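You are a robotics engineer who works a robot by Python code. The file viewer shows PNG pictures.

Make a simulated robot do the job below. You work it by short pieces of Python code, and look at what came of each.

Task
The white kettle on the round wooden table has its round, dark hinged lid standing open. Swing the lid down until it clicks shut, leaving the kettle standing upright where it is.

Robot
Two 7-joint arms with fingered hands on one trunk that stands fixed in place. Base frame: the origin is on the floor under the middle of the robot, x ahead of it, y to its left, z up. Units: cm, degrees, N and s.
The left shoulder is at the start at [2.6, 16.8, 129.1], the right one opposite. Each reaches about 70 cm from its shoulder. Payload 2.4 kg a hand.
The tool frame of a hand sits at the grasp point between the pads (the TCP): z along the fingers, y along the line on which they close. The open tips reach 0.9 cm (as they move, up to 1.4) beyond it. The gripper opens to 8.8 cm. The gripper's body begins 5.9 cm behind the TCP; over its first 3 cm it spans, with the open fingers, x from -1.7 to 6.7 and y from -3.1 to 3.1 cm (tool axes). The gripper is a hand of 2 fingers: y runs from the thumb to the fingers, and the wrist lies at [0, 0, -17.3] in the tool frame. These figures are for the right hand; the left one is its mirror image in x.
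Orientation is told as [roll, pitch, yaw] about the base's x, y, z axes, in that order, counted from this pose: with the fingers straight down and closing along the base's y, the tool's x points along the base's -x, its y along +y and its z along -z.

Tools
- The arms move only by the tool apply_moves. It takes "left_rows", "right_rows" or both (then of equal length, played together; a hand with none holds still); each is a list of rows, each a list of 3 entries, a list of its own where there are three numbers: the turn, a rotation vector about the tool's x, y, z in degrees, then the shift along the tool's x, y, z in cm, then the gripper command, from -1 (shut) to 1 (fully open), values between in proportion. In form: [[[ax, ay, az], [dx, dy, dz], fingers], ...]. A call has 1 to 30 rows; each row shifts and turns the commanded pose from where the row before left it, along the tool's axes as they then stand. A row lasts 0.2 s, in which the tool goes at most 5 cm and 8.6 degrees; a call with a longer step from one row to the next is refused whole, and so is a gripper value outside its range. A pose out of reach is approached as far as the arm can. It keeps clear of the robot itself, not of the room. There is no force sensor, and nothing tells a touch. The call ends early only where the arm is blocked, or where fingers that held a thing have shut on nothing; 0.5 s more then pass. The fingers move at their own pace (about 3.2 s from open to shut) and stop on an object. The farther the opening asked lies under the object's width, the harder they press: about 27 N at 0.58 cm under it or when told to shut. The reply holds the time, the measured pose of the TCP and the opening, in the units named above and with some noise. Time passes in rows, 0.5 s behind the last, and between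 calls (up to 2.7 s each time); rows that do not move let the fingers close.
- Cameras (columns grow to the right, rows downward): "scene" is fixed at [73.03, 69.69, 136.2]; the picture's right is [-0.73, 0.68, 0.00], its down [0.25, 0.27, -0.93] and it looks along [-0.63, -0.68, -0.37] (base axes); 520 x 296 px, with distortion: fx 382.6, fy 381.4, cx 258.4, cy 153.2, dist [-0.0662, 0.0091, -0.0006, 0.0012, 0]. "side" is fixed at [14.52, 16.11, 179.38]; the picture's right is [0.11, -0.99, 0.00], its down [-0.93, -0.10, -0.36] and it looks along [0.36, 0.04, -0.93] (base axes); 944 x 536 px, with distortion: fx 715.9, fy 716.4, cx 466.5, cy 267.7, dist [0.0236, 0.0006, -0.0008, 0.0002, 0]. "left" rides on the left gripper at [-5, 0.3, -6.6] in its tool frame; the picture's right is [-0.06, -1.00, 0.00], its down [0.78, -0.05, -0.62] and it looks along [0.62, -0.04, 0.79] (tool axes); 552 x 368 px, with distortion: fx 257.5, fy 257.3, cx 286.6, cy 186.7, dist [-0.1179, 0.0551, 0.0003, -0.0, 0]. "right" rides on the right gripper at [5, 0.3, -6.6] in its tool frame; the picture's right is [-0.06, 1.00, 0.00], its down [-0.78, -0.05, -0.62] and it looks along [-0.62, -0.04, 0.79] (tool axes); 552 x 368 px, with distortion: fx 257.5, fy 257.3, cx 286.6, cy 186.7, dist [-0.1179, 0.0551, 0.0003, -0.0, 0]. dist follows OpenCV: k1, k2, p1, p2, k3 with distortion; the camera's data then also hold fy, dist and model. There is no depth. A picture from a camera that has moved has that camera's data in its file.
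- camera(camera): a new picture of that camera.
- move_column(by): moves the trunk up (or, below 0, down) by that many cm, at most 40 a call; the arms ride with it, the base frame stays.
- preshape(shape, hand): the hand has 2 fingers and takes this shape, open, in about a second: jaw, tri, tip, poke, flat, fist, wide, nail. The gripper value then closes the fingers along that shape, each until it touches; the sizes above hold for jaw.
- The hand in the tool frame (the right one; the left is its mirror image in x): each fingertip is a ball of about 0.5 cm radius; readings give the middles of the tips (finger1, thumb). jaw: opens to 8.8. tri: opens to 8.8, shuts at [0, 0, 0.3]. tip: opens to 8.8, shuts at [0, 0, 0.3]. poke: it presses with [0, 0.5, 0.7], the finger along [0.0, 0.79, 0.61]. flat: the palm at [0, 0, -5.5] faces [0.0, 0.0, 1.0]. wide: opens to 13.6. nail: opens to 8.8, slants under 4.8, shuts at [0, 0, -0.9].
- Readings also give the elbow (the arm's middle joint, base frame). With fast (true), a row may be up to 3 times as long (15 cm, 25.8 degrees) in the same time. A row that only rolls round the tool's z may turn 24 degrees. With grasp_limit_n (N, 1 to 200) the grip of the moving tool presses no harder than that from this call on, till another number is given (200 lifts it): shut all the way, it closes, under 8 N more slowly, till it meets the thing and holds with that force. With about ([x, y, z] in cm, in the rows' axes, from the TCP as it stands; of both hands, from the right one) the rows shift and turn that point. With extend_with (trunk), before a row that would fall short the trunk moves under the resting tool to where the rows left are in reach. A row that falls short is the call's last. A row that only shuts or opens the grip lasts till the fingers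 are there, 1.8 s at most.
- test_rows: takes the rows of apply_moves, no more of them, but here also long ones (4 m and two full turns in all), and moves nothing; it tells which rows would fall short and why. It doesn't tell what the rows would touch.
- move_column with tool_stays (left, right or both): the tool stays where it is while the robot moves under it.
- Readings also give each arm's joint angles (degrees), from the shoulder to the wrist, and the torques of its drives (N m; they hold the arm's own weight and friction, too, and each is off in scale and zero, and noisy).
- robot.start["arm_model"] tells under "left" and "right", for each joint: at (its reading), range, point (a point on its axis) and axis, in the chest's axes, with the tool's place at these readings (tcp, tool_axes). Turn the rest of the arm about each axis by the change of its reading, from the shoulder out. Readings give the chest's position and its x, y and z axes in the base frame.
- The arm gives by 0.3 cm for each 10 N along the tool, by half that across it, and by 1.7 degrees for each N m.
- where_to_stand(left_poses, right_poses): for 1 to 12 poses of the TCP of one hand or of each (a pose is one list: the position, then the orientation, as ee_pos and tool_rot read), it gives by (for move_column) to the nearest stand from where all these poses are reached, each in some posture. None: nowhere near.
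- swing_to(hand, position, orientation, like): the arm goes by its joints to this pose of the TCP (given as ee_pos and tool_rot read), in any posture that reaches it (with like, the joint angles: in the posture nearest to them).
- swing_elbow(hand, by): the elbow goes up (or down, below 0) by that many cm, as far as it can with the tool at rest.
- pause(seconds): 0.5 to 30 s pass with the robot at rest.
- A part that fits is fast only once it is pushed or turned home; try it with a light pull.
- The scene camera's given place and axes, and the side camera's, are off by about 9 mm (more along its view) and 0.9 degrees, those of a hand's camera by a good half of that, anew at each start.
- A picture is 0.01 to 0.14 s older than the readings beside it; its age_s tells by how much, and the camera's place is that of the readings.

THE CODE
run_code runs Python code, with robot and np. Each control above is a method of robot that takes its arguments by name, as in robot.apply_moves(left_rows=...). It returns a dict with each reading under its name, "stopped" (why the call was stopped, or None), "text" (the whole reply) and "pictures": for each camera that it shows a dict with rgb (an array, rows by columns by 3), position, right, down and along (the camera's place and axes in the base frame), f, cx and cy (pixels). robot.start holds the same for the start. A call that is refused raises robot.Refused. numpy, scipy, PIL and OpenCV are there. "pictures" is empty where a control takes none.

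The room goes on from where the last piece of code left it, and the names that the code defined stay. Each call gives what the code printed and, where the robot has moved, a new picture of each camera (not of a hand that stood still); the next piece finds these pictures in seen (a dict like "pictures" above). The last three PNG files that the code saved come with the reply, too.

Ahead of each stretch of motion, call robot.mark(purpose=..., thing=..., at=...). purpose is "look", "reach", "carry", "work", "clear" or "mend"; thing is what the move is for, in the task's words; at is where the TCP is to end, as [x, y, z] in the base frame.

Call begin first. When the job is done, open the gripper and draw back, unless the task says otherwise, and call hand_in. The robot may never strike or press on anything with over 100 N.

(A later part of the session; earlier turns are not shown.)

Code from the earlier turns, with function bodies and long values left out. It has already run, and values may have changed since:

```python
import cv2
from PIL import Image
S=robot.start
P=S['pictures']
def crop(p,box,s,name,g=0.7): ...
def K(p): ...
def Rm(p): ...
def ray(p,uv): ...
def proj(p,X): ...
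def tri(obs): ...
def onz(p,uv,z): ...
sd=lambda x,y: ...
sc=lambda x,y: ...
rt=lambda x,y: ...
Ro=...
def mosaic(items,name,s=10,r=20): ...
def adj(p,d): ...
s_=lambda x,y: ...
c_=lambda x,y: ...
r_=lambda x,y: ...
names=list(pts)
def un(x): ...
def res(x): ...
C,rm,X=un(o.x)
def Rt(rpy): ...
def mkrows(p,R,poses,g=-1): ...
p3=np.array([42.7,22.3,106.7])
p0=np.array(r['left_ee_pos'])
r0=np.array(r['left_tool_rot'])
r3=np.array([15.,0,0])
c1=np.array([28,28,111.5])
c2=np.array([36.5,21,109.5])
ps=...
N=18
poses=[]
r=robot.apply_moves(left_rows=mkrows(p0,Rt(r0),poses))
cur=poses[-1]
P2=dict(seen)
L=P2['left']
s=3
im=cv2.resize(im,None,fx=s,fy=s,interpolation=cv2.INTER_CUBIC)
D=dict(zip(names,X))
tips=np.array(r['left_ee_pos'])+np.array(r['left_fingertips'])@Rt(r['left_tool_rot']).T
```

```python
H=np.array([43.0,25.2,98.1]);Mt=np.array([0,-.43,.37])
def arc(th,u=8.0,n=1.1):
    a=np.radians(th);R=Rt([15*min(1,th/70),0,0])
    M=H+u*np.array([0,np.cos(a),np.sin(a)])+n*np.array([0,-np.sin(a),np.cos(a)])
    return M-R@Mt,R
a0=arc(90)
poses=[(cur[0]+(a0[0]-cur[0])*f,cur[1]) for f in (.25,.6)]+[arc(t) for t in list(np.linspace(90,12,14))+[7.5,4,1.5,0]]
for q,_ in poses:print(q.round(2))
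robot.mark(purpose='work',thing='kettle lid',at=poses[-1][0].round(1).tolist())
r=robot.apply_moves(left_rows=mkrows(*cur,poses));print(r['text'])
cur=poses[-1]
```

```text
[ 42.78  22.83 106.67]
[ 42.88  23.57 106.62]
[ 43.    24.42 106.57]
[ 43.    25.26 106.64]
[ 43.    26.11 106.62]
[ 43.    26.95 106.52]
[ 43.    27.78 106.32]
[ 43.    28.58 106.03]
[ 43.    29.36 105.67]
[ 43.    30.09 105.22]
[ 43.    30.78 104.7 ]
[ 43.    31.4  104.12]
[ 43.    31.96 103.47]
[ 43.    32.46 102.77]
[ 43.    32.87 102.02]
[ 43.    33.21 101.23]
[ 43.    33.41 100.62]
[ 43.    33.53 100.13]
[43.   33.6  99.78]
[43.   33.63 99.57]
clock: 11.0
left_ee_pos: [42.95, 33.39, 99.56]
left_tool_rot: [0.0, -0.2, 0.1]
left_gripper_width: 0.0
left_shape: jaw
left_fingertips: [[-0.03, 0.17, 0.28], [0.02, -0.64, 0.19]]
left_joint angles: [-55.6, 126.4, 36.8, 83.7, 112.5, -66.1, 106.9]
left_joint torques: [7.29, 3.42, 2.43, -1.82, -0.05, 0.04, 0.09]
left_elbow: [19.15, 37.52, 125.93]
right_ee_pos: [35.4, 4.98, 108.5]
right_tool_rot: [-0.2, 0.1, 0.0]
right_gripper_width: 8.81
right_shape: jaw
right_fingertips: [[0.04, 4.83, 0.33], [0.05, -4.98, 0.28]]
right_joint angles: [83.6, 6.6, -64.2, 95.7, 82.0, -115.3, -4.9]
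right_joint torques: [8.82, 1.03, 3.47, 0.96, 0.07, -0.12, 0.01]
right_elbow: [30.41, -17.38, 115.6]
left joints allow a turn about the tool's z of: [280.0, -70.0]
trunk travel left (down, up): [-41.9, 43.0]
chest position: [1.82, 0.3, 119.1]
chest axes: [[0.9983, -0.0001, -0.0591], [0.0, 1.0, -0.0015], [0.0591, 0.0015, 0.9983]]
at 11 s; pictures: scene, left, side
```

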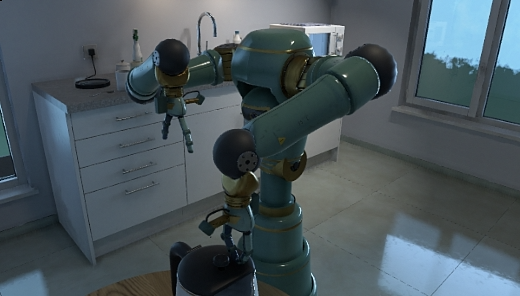

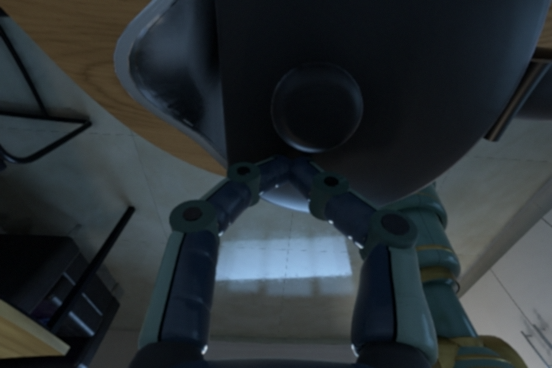

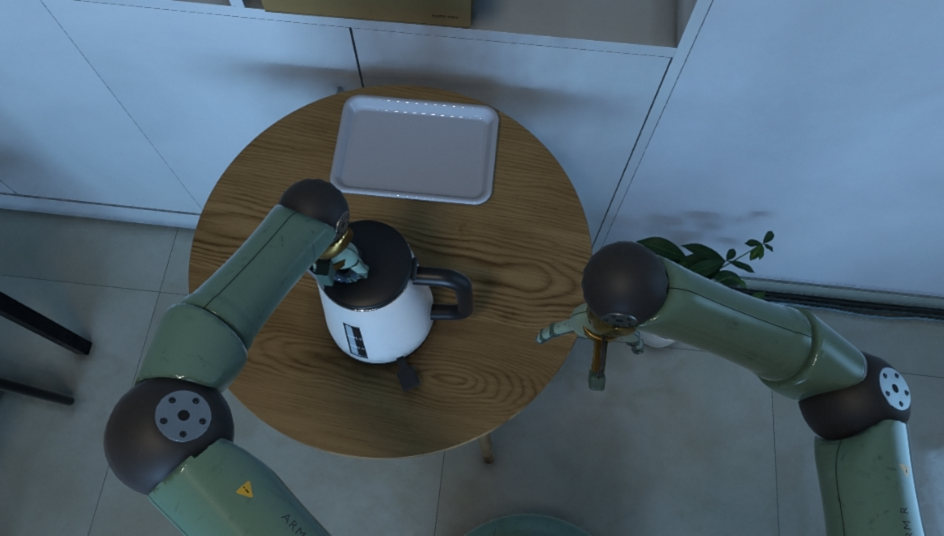

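```python
P3=dict(seen);r3_=r
crop(P3['scene'],(160,220,280,296),9,'a.png',.55)
crop(P3['left'],(90,0,552,260),2.5,'b.png',.55)
crop(P3['side'],(280,180,500,400),5,'c.png')
```

```text
at 11 s; pictures: a.png, b.png, c.png
```

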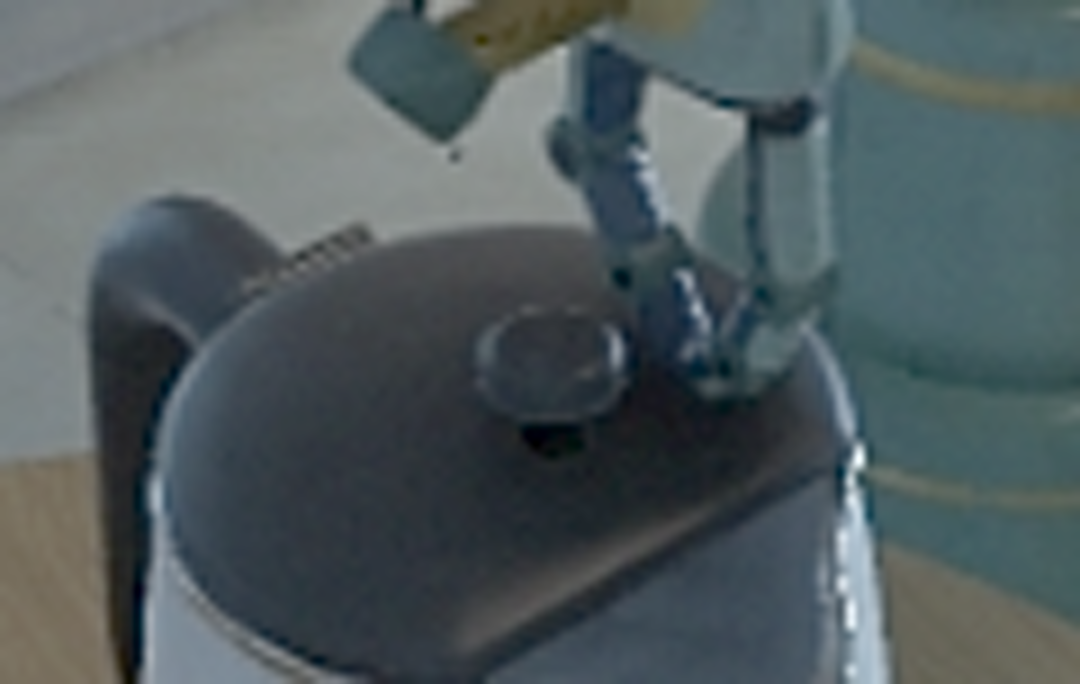

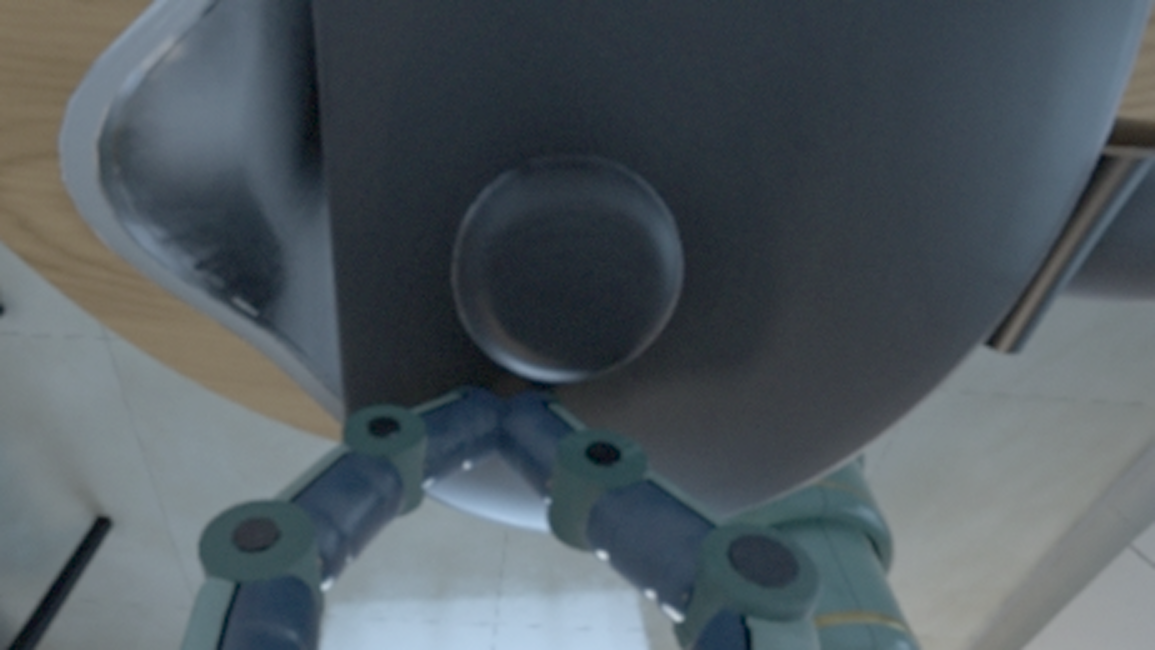

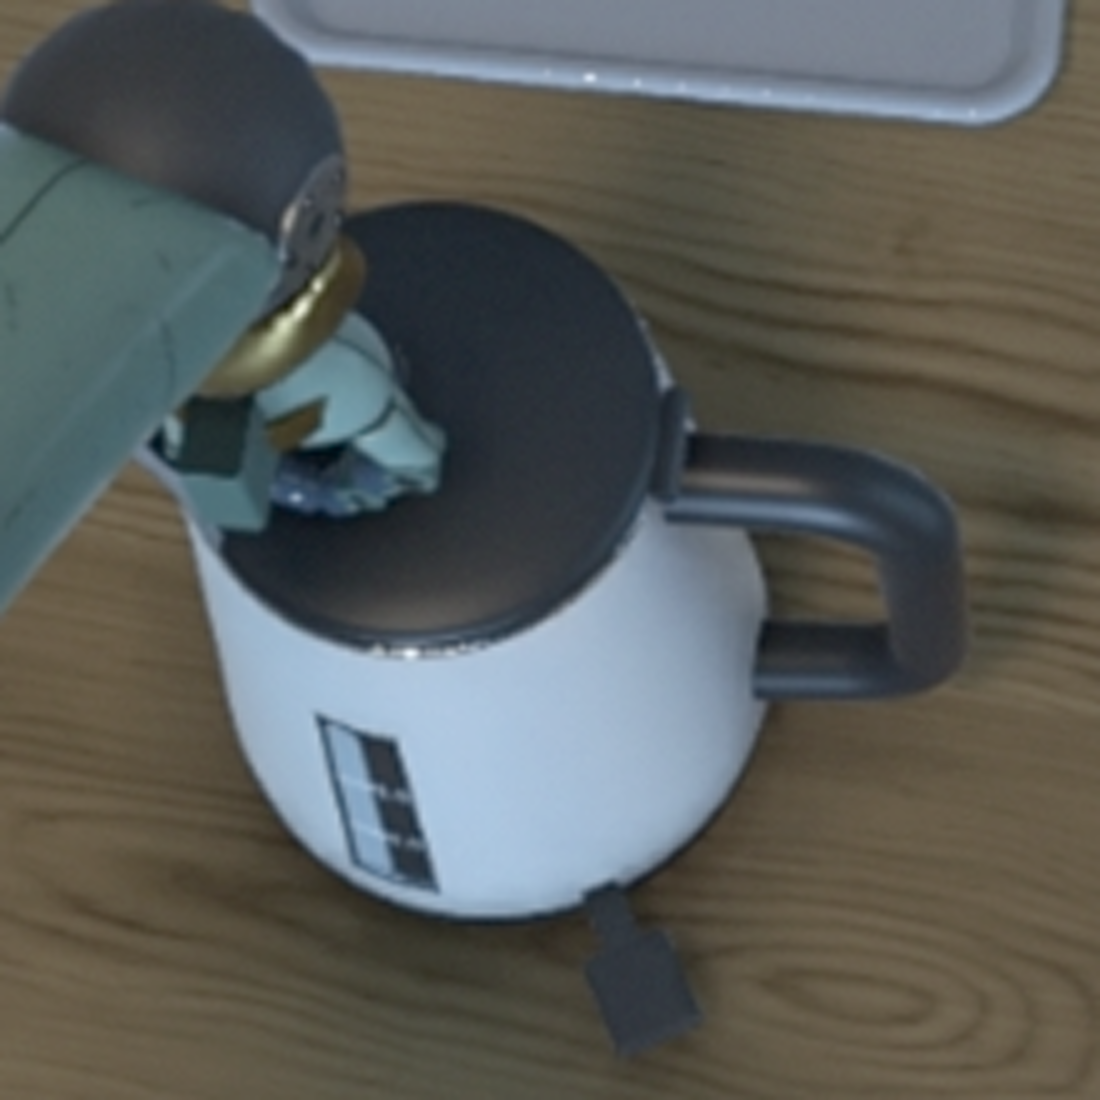

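```python
poses=[(cur[0]+np.array([0,0,-d]),cur[1]) for d in (.2,.4,.6)]
robot.mark(purpose='work',thing='kettle lid',at=poses[-1][0].round(1).tolist())
r=robot.apply_moves(left_rows=mkrows(*cur,poses));print(r['text'])
cur=poses[-1]
def jac(r,h='left'):
    m=S['arm_model'][h];pt=np.array(m['point'],float);ax=np.array(m['axis'],float);tcp=np.array(m['tcp'],float)
    dq=np.radians(np.array(r[h+'_joint angles'])-m['at'])
    for i in range(7):
        Q=Ro.from_rotvec(ax[i]*dq[i]).as_matrix()
        pt[i+1:]=(pt[i+1:]-pt[i])@Q.T+pt[i];ax[i+1:]=ax[i+1:]@Q.T;tcp=Q@(tcp-pt[i])+pt[i]
    A=np.array(r['chest axes']).T
    return np.cross(ax,tcp-pt)@A.T/100
J=jac(r);dt=np.array(r['left_joint torques'])-r3_['left_joint torques']
print(J.round(2),dt,np.linalg.lstsq(J,dt,rcond=None)[0])
```

```text
clock: 12.1
left_ee_pos: [42.87, 33.45, 99.23]
left_tool_rot: [0.0, -0.2, 0.1]
left_gripper_width: 0.22
left_shape: jaw
left_fingertips: [[-0.03, 0.1, 0.16], [0.03, -0.19, -0.07]]
left_joint angles: [-56.4, 126.6, 36.8, 83.2, 112.5, -65.6, 106.6]
left_joint torques: [5.93, 2.75, 1.21, -1.54, -0.32, 0.21, 0.11]
left_elbow: [19.6, 37.46, 125.87]
right_ee_pos: [35.37, 4.97, 108.5]
right_tool_rot: [-0.2, 0.1, 0.0]
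right_gripper_width: 8.81
right_shape: jaw
right_fingertips: [[0.04, 4.83, 0.33], [0.05, -4.98, 0.28]]
right_joint angles: [83.6, 6.6, -64.2, 95.5, 81.9, -115.2, -5.0]
right_joint torques: [9.09, 0.37, 3.35, 0.8, 0.04, -0.13, -0.03]
right_elbow: [30.41, -17.38, 115.6]
left joints allow a turn about the tool's z of: [280.0, -70.0]
trunk travel left (down, up): [-41.9, 43.0]
chest position: [1.68, 0.21, 119.05]
chest axes: [[0.9983, 0.0, -0.0582], [-0.0001, 1.0, -0.0011], [0.0582, 0.0011, 0.9983]]
[[ 0.2  -0.    0.39]
 [ 0.14 -0.24  0.08]
 [ 0.21 -0.22  0.23]
 [-0.16 -0.26 -0.1 ]
 [-0.05 -0.15 -0.  ]
 [ 0.17 -0.05  0.  ]
 [ 0.   -0.    0.  ]] [-1.36 -0.67 -1.22  0.28 -0.27  0.17  0.02] [ 0.0488491   1.10528667 -3.82532892]
at 12 s; pictures: scene, left, side
```

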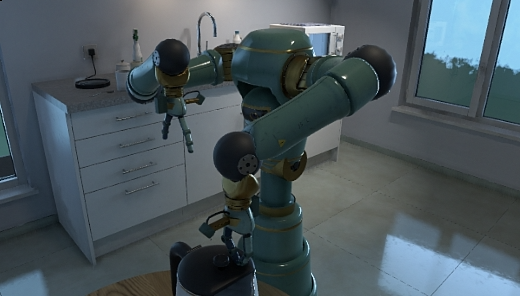

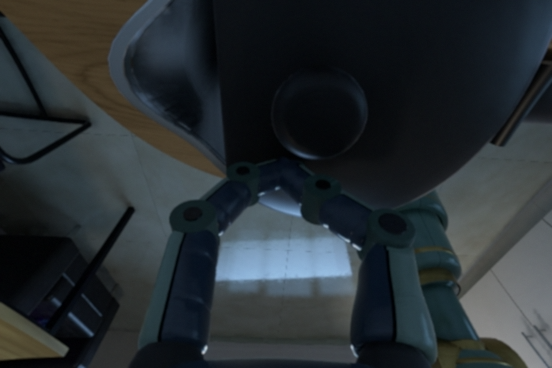

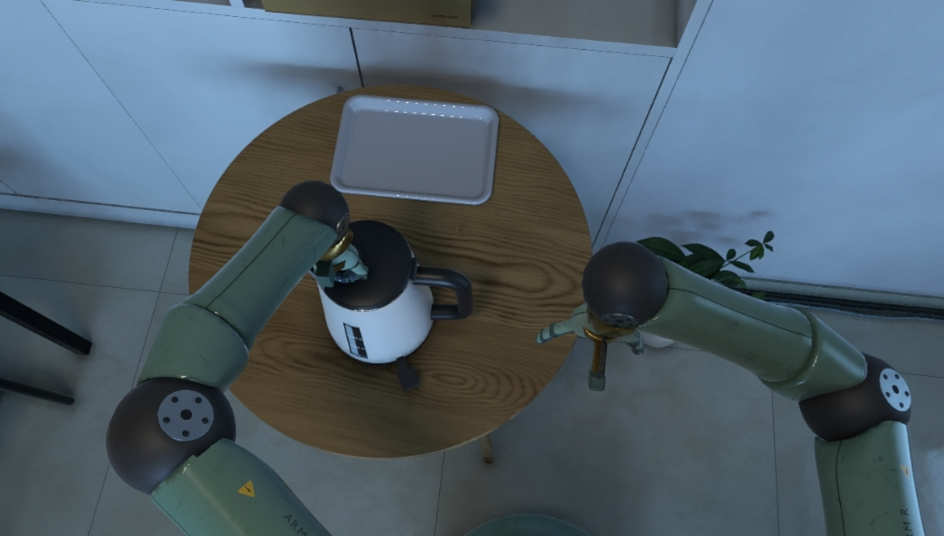

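```python
P4=dict(seen);r4_=r
def cr(p,box,s,g=.55):
    im=p['rgb'][box[1]:box[3],box[0]:box[2]]
    return cv2.resize((255*(im/255.)**g).astype(np.uint8),None,fx=s,fy=s,interpolation=cv2.INTER_CUBIC)
Image.fromarray(np.vstack([cr(p['scene'],(165,238,270,296),9) for p in (P,P3,P4)])).save('a.png')
crop(P4['left'],(90,0,552,260),2.5,'b.png',.55)
Image.fromarray(np.hstack([cr(p['side'],(310,210,430,320),6) for p in (P3,P4)])).save('c.png')
f3=lambda x,y:(160+(x+.5)/9-.5,220+(y+.5)/9-.5)
l3=lambda x,y:(90+(x+.5)/2.5-.5,(y+.5)/2.5-.5)
print('knob',tri([(C['scene'],f3(552,350)),(P3['left'],l3(570,268))]))
print('near corner',tri([(C['scene'],f3(840,455)),(P3['left'],l3(345,425)),(C['side'],sd(220,550)[1])]))
print('hinge near',tri([(C['scene'],f3(368,232)),(P3['left'],l3(1003,348)),(C['side'],sd(662,497)[1])]))
print('hinge far',tri([(C['scene'],f3(245,292)),(P3['left'],l3(1125,152)),(C['side'],sd(675,392)[1])]))
```

```text
knob (array([ 46.01,  33.06, 101.1 ]), [0.16, 0.16])
near corner (array([41.92, 35.66, 98.02]), [0.29, 0.35, 0.17])
hinge near (array([44.19, 25.39, 98.  ]), [0.35, 0.4, 0.11])
hinge far (array([46.92, 25.45, 98.05]), [0.34, 0.41, 0.13])
at 12 s; pictures: a.png, b.png, c.png
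```

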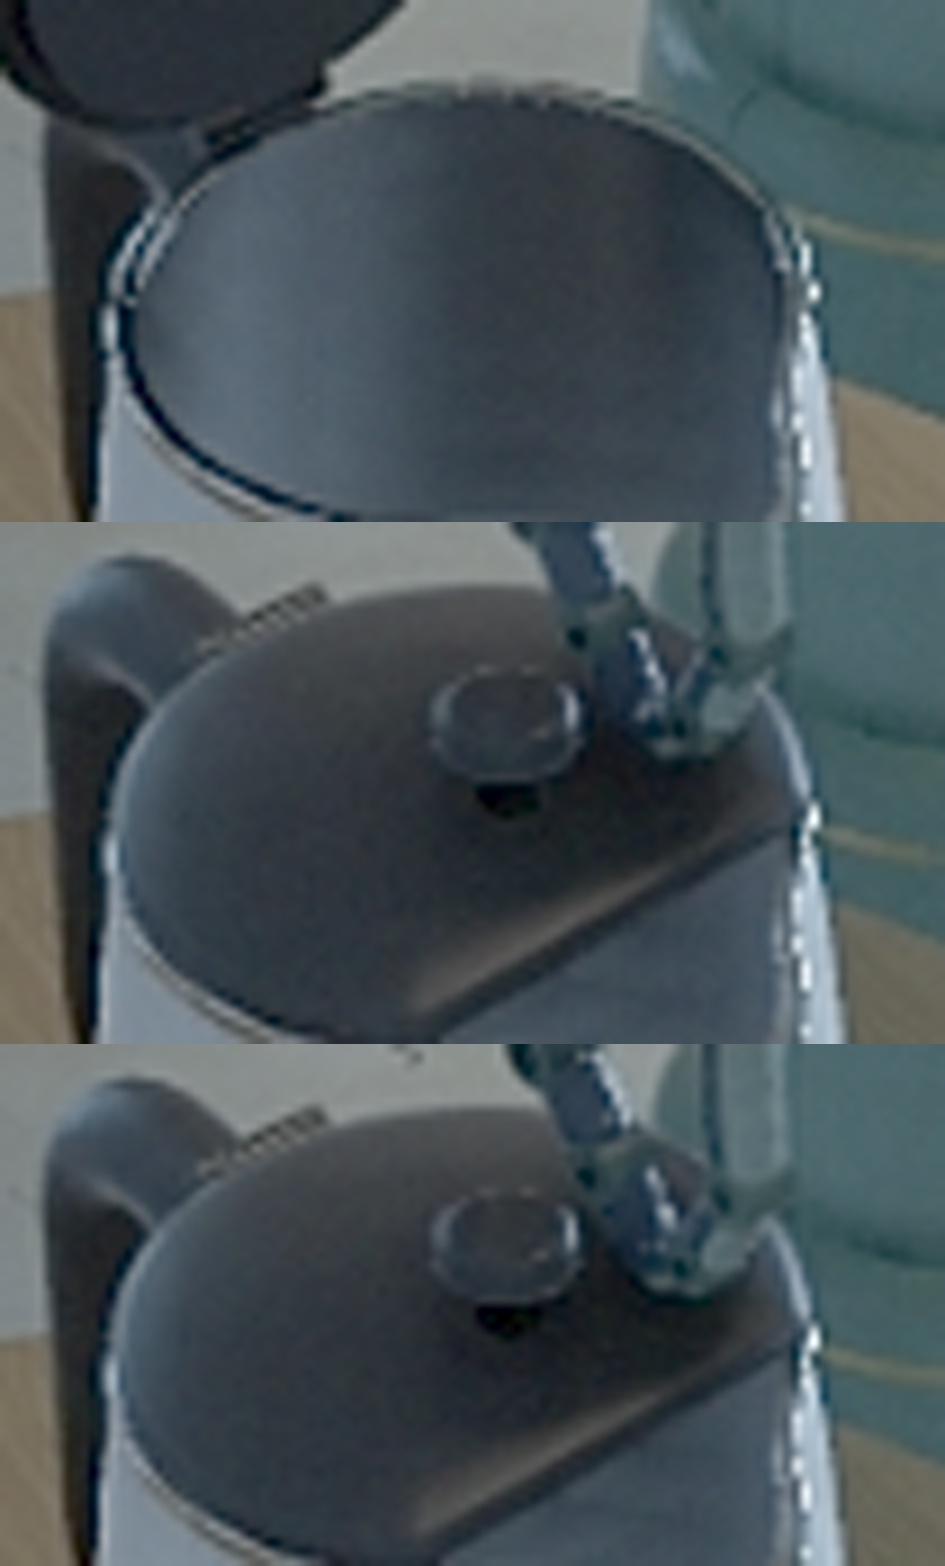

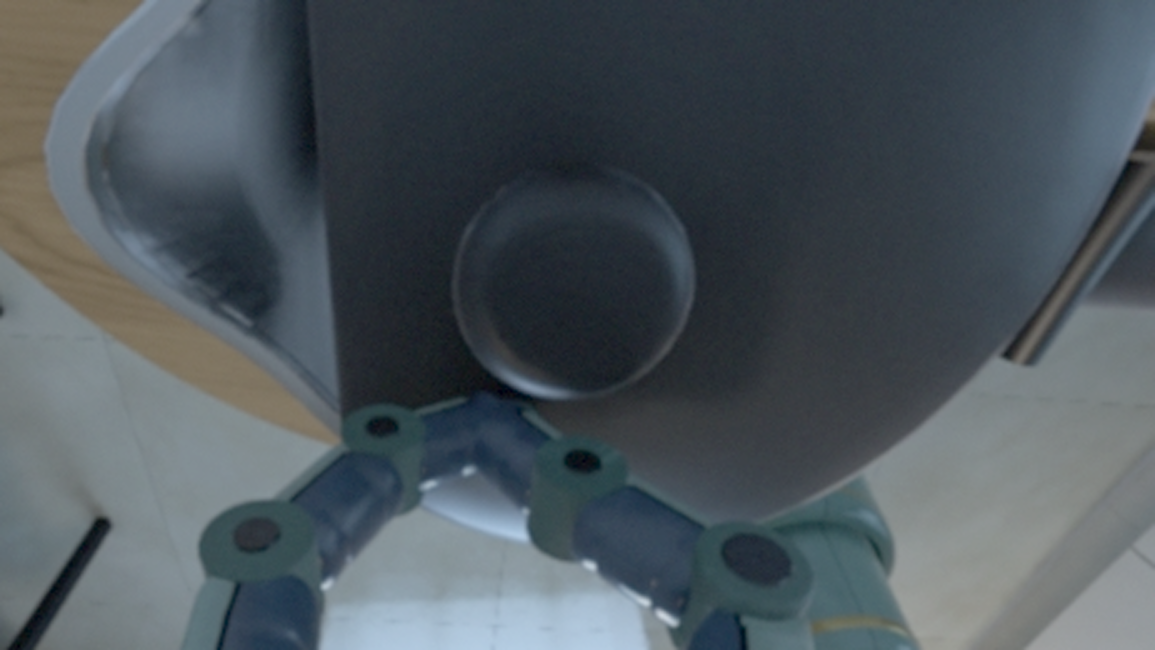

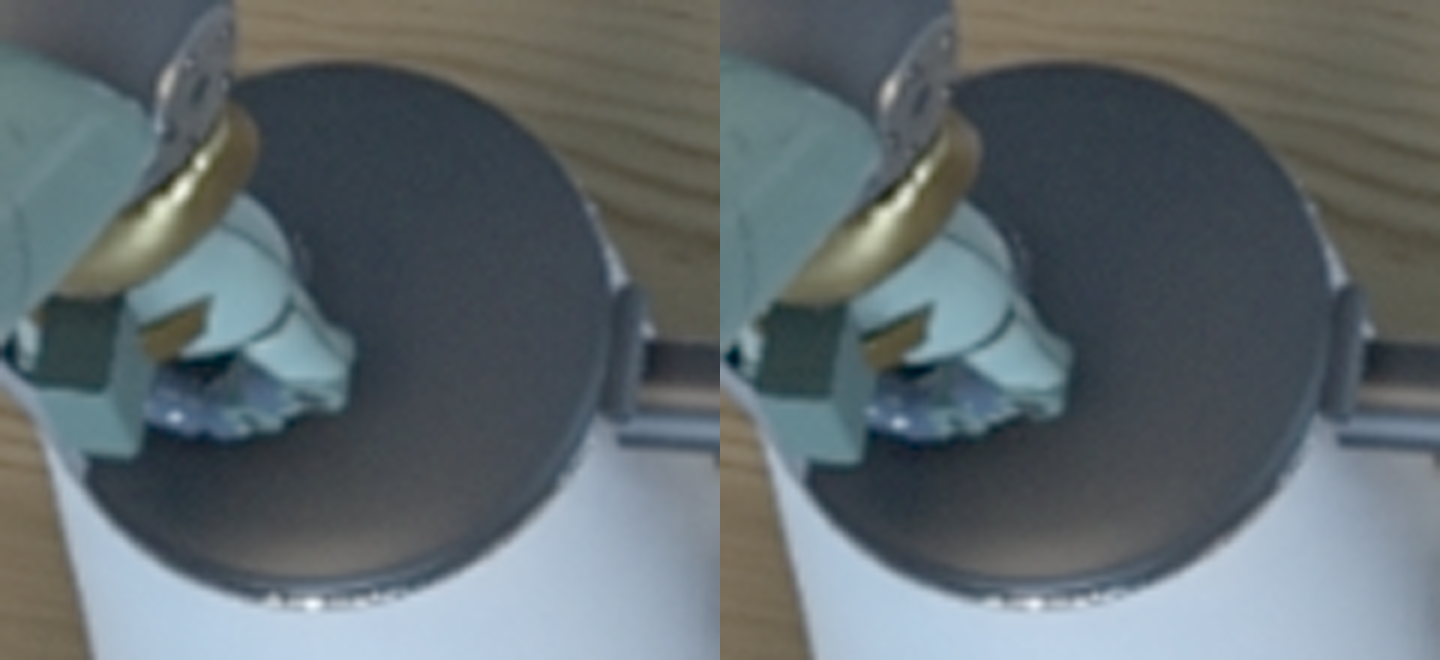

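```python
poses=[(cur[0]+np.array([-e,0,d]),cur[1]) for e,d in ((0,.5),(0,1.4),(.1,2.6),(.3,3.8),(.5,4.6))]
robot.mark(purpose='clear',thing='kettle lid',at=poses[-1][0].round(1).tolist())
r=robot.apply_moves(left_rows=mkrows(*cur,poses,g=[-1,-1,-.9,-.8,-.7]));print(r['text'])
cur=poses[-1]
P5=r['pictures'];print(P5.keys())
Image.fromarray(np.vstack([cr(p['scene'],(165,238,270,296),9) for p in (P4,P5)])).save('a.png')
```

```text
clock: 13.6
left_ee_pos: [42.42, 33.51, 103.56]
left_tool_rot: [0.0, -0.1, 0.1]
left_gripper_width: 1.59
left_shape: jaw
left_fingertips: [[0.08, 1.36, 0.38], [0.02, -1.41, 0.22]]
left_joint angles: [-48.9, 125.2, 36.7, 85.4, 113.3, -72.1, 107.1]
left_joint torques: [7.74, 3.98, 2.63, -2.03, 0.04, -0.05, 0.05]
left_elbow: [18.01, 38.02, 127.49]
right_ee_pos: [35.4, 4.99, 108.5]
right_tool_rot: [-0.2, 0.1, 0.0]
right_gripper_width: 8.81
right_shape: jaw
right_fingertips: [[0.04, 4.83, 0.33], [0.05, -4.98, 0.28]]
right_joint angles: [83.6, 6.6, -64.2, 95.7, 82.0, -115.3, -4.9]
right_joint torques: [8.72, 0.81, 3.29, 1.02, 0.07, -0.14, 0.0]
right_elbow: [30.41, -17.38, 115.6]
left joints allow a turn about the tool's z of: [280.0, -80.0]
trunk travel left (down, up): [-41.9, 43.0]
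chest position: [1.84, 0.21, 119.1]
chest axes: [[0.9983, -0.0001, -0.059], [0.0, 1.0, -0.0015], [0.059, 0.0015, 0.9983]]
dict_keys([])
Traceback (most recent call last):
  File "code14", line 7, in <module>
    Image.fromarray(np.vstack([cr(p['scene'],(165,238,270,296),9) for p in (P4,P5)])).save('a.png')
                                  ~^^^^^^^^^
KeyError: 'scene'
at 14 s; pictures: scene, left, side
```

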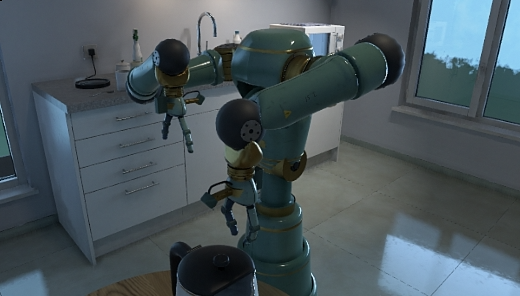

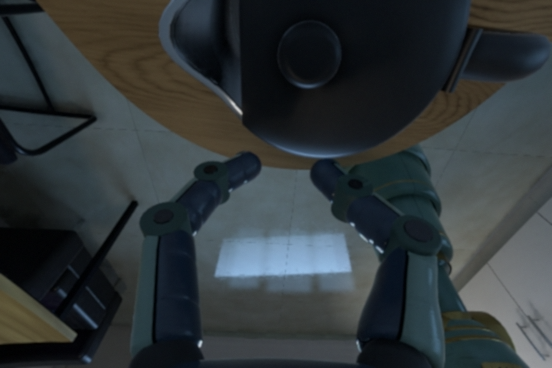

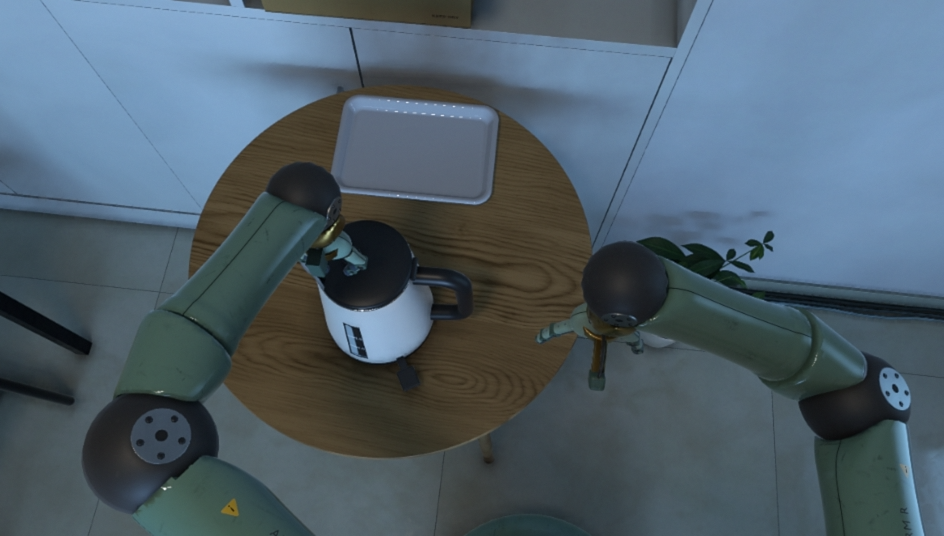

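```python
P5=dict(seen)
Image.fromarray(np.vstack([cr(p['scene'],(165,238,270,296),9) for p in (P4,P5)])).save('a.png')
crop(P5['left'],(140,0,552,200),3,'b.png',.55)
def g(p,box): return cv2.cvtColor(cr(p,box,8),cv2.COLOR_RGB2GRAY).astype(np.float32)
for nm,Q in (('P3',P3),('P5',P5)):
    T=g(P4['scene'],(211,253,229,272));I=g(Q['scene'],(207,249,233,276))
    m=cv2.matchTemplate(I,T,cv2.TM_CCOEFF_NORMED);print(nm,np.array(cv2.minMaxLoc(m)[3])/8-4,m.max())
print(np.linalg.lstsq(jac(r4_),np.array(r4_['left_joint torques'])-r['left_joint torques'],rcond=None)[0])
```

```text
P3 [-0.125  0.   ] 0.98368
P5 [-0.125  0.   ] 0.97299695
[-0.38719362  1.47890944 -4.75065796]
at 14 s; pictures: a.png, b.png
```

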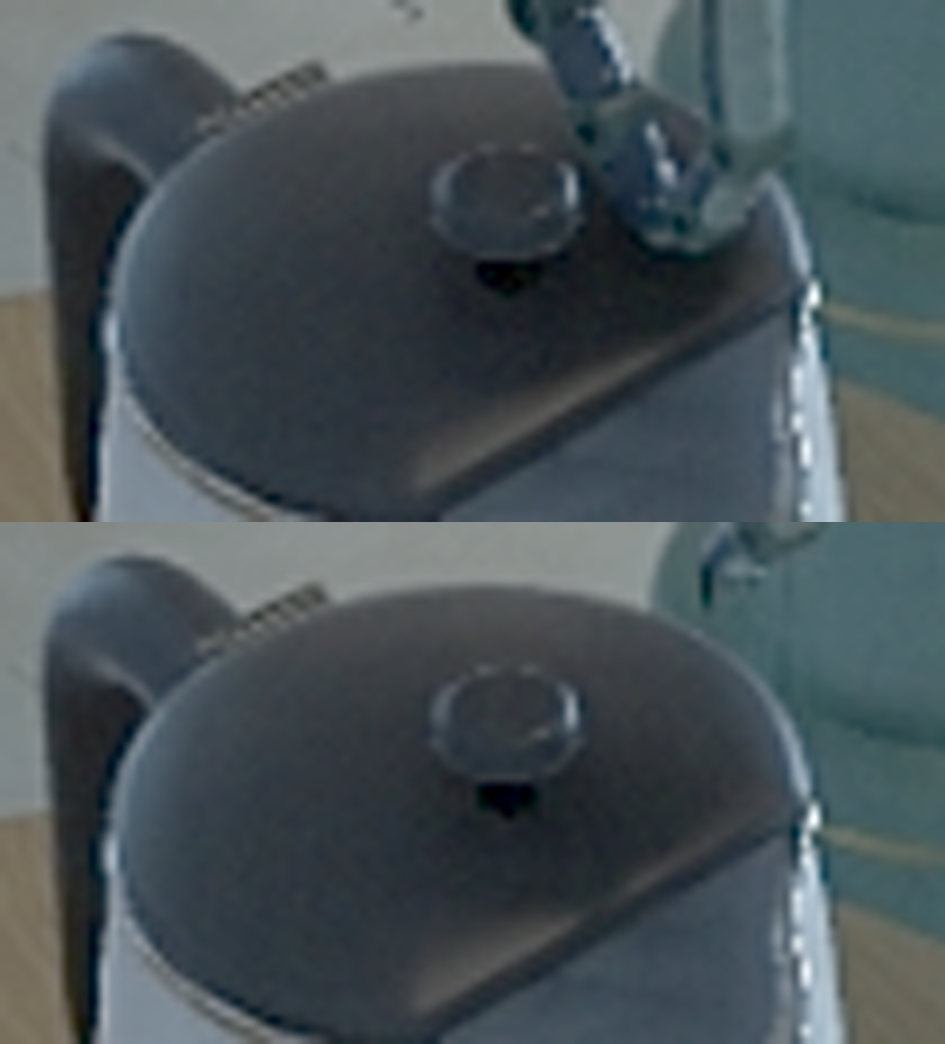

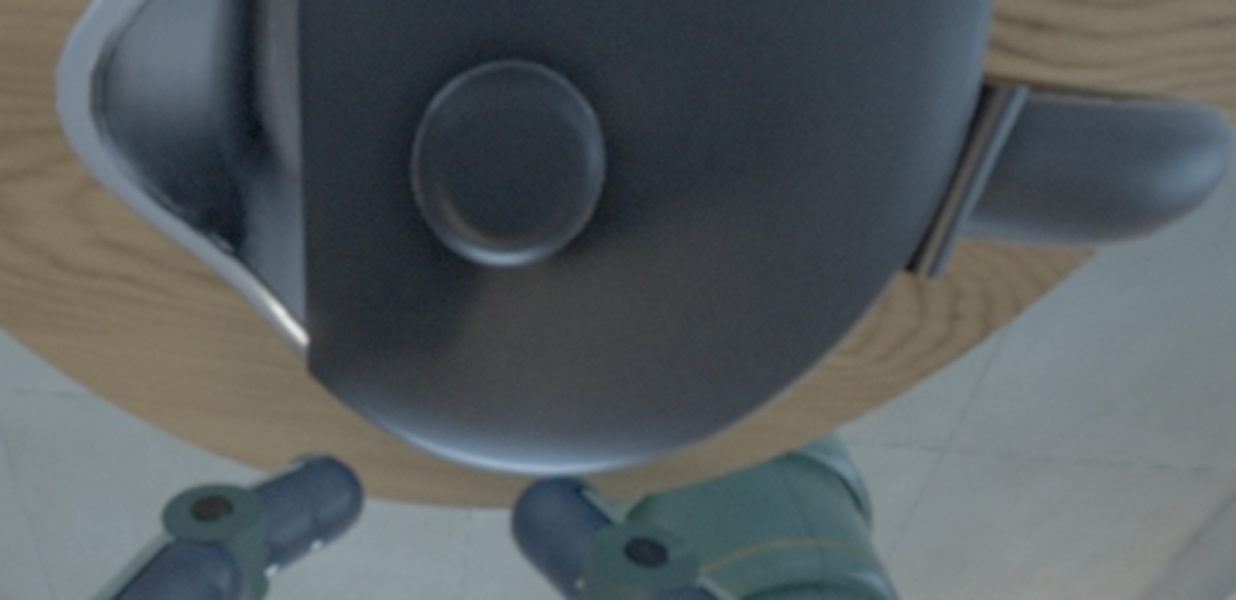

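```python
def circ(th,dz,rad):
    a=np.radians(np.arange(-222,43,6));q=np.c_[rm[0]+rad*np.cos(a),rm[1]+rad*np.sin(a),np.full(len(a),rm[2]+dz)]
    h=np.array([45.5,25.25,98.05]);return (q-h)@Ro.from_euler('x',th,degrees=True).as_matrix().T+h
box=(170,238,262,296);s=12;out=[]
for Q,cs in ((P,[(circ(0,0,5.88),(0,255,0))]),(P5,[(circ(0,.35,5.85),(0,255,0)),(circ(3,.35,5.85),(255,0,0))])):
    im=cr(Q['scene'],box,s,.5).copy()
    for q,c in cs:
        for u in proj(C['scene'],q):cv2.circle(im,(int((u[0]-box[0]+.5)*s),int((u[1]-box[1]+.5)*s)),2,c,-1)
    out.append(im)
Image.fromarray(np.vstack(out)).save('a.png')
```

```text
at 14 s; pictures: a.png
```

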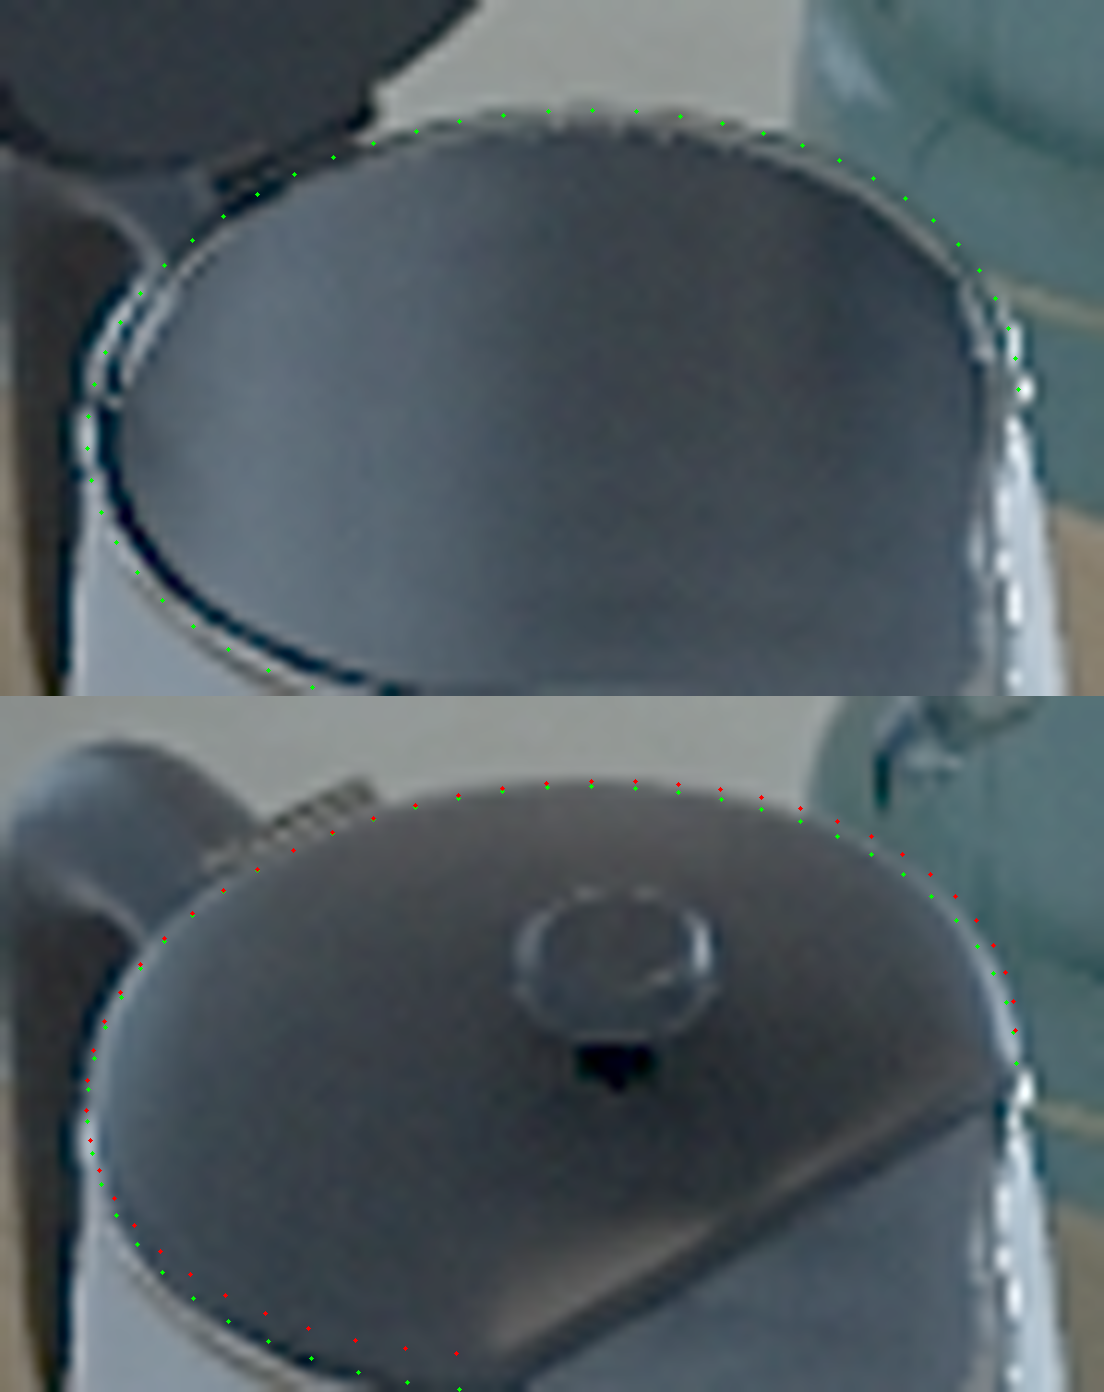

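```python
a=cur[0];b=np.array([30.,35,112]);c=np.array([40.,34,110]);N=13;poses=[]
for i in range(1,N+1):
    t=i/N;s=t*t*(3-2*t)*.7+.3*t
    poses.append(((1-s)**2*a+2*s*(1-s)*c+s*s*b,cur[1]))
robot.mark(purpose='clear',thing='kettle lid',at=b.tolist())
r=robot.apply_moves(left_rows=mkrows(*cur,poses,g=1));print(r['text'])
cur=poses[-1]
```

```text
clock: 16.5
left_ee_pos: [29.86, 35.0, 112.06]
left_tool_rot: [0.1, -0.2, 0.1]
left_gripper_width: 8.78
left_shape: jaw
left_fingertips: [[0.05, 4.95, 0.27], [-0.03, -4.98, 0.31]]
left_joint angles: [-9.5, 97.2, 30.4, 113.2, 103.5, -103.0, 117.4]
left_joint torques: [3.26, 7.56, 2.8, -1.37, 0.05, 0.05, 0.03]
left_elbow: [6.99, 43.48, 123.34]
right_ee_pos: [35.4, 4.99, 108.5]
right_tool_rot: [-0.2, 0.1, 0.0]
right_gripper_width: 8.81
right_shape: jaw
right_fingertips: [[0.04, 4.83, 0.33], [0.05, -4.98, 0.28]]
right_joint angles: [83.6, 6.7, -64.2, 95.6, 81.9, -115.2, -5.1]
right_joint torques: [8.77, 1.12, 3.32, 0.98, 0.05, -0.14, 0.0]
right_elbow: [30.38, -17.44, 115.42]
left joints allow a turn about the tool's z of: [290.0, -50.0]
trunk travel left (down, up): [-41.9, 43.0]
chest position: [1.78, 0.31, 119.01]
chest axes: [[0.9983, -0.0001, -0.0583], [0.0, 1.0, -0.0018], [0.0583, 0.0018, 0.9983]]
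at 17 s; pictures: scene, left, side
```

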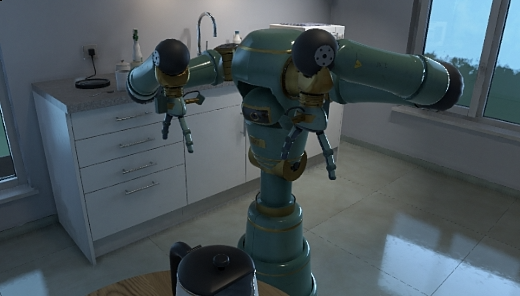

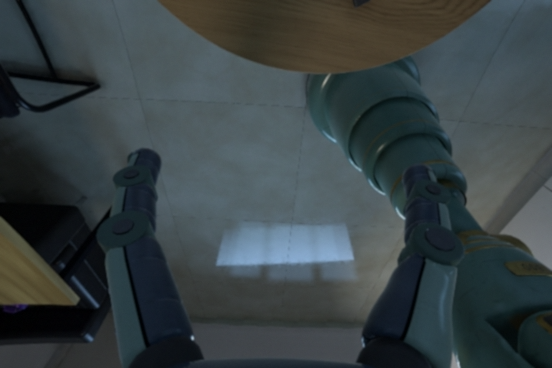

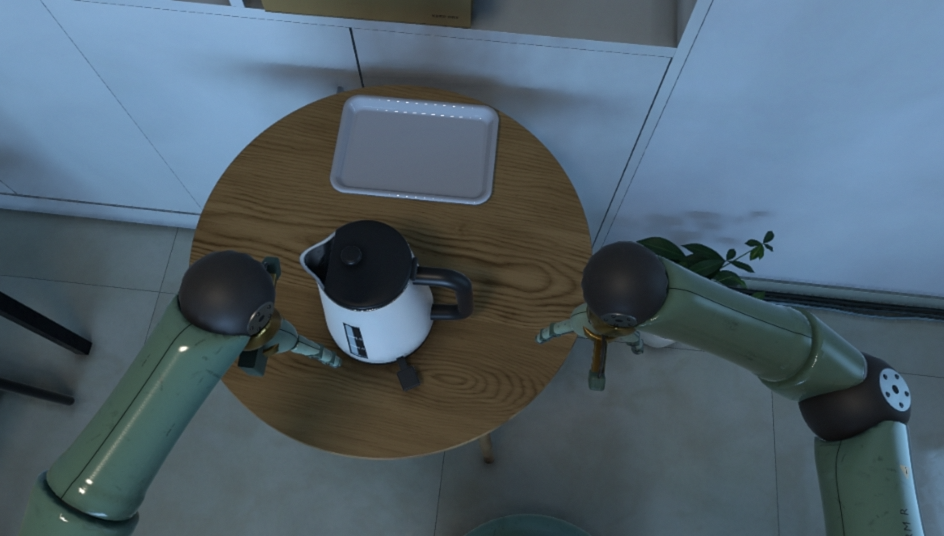

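Request:
hand_in()

```text
Handed in.
```

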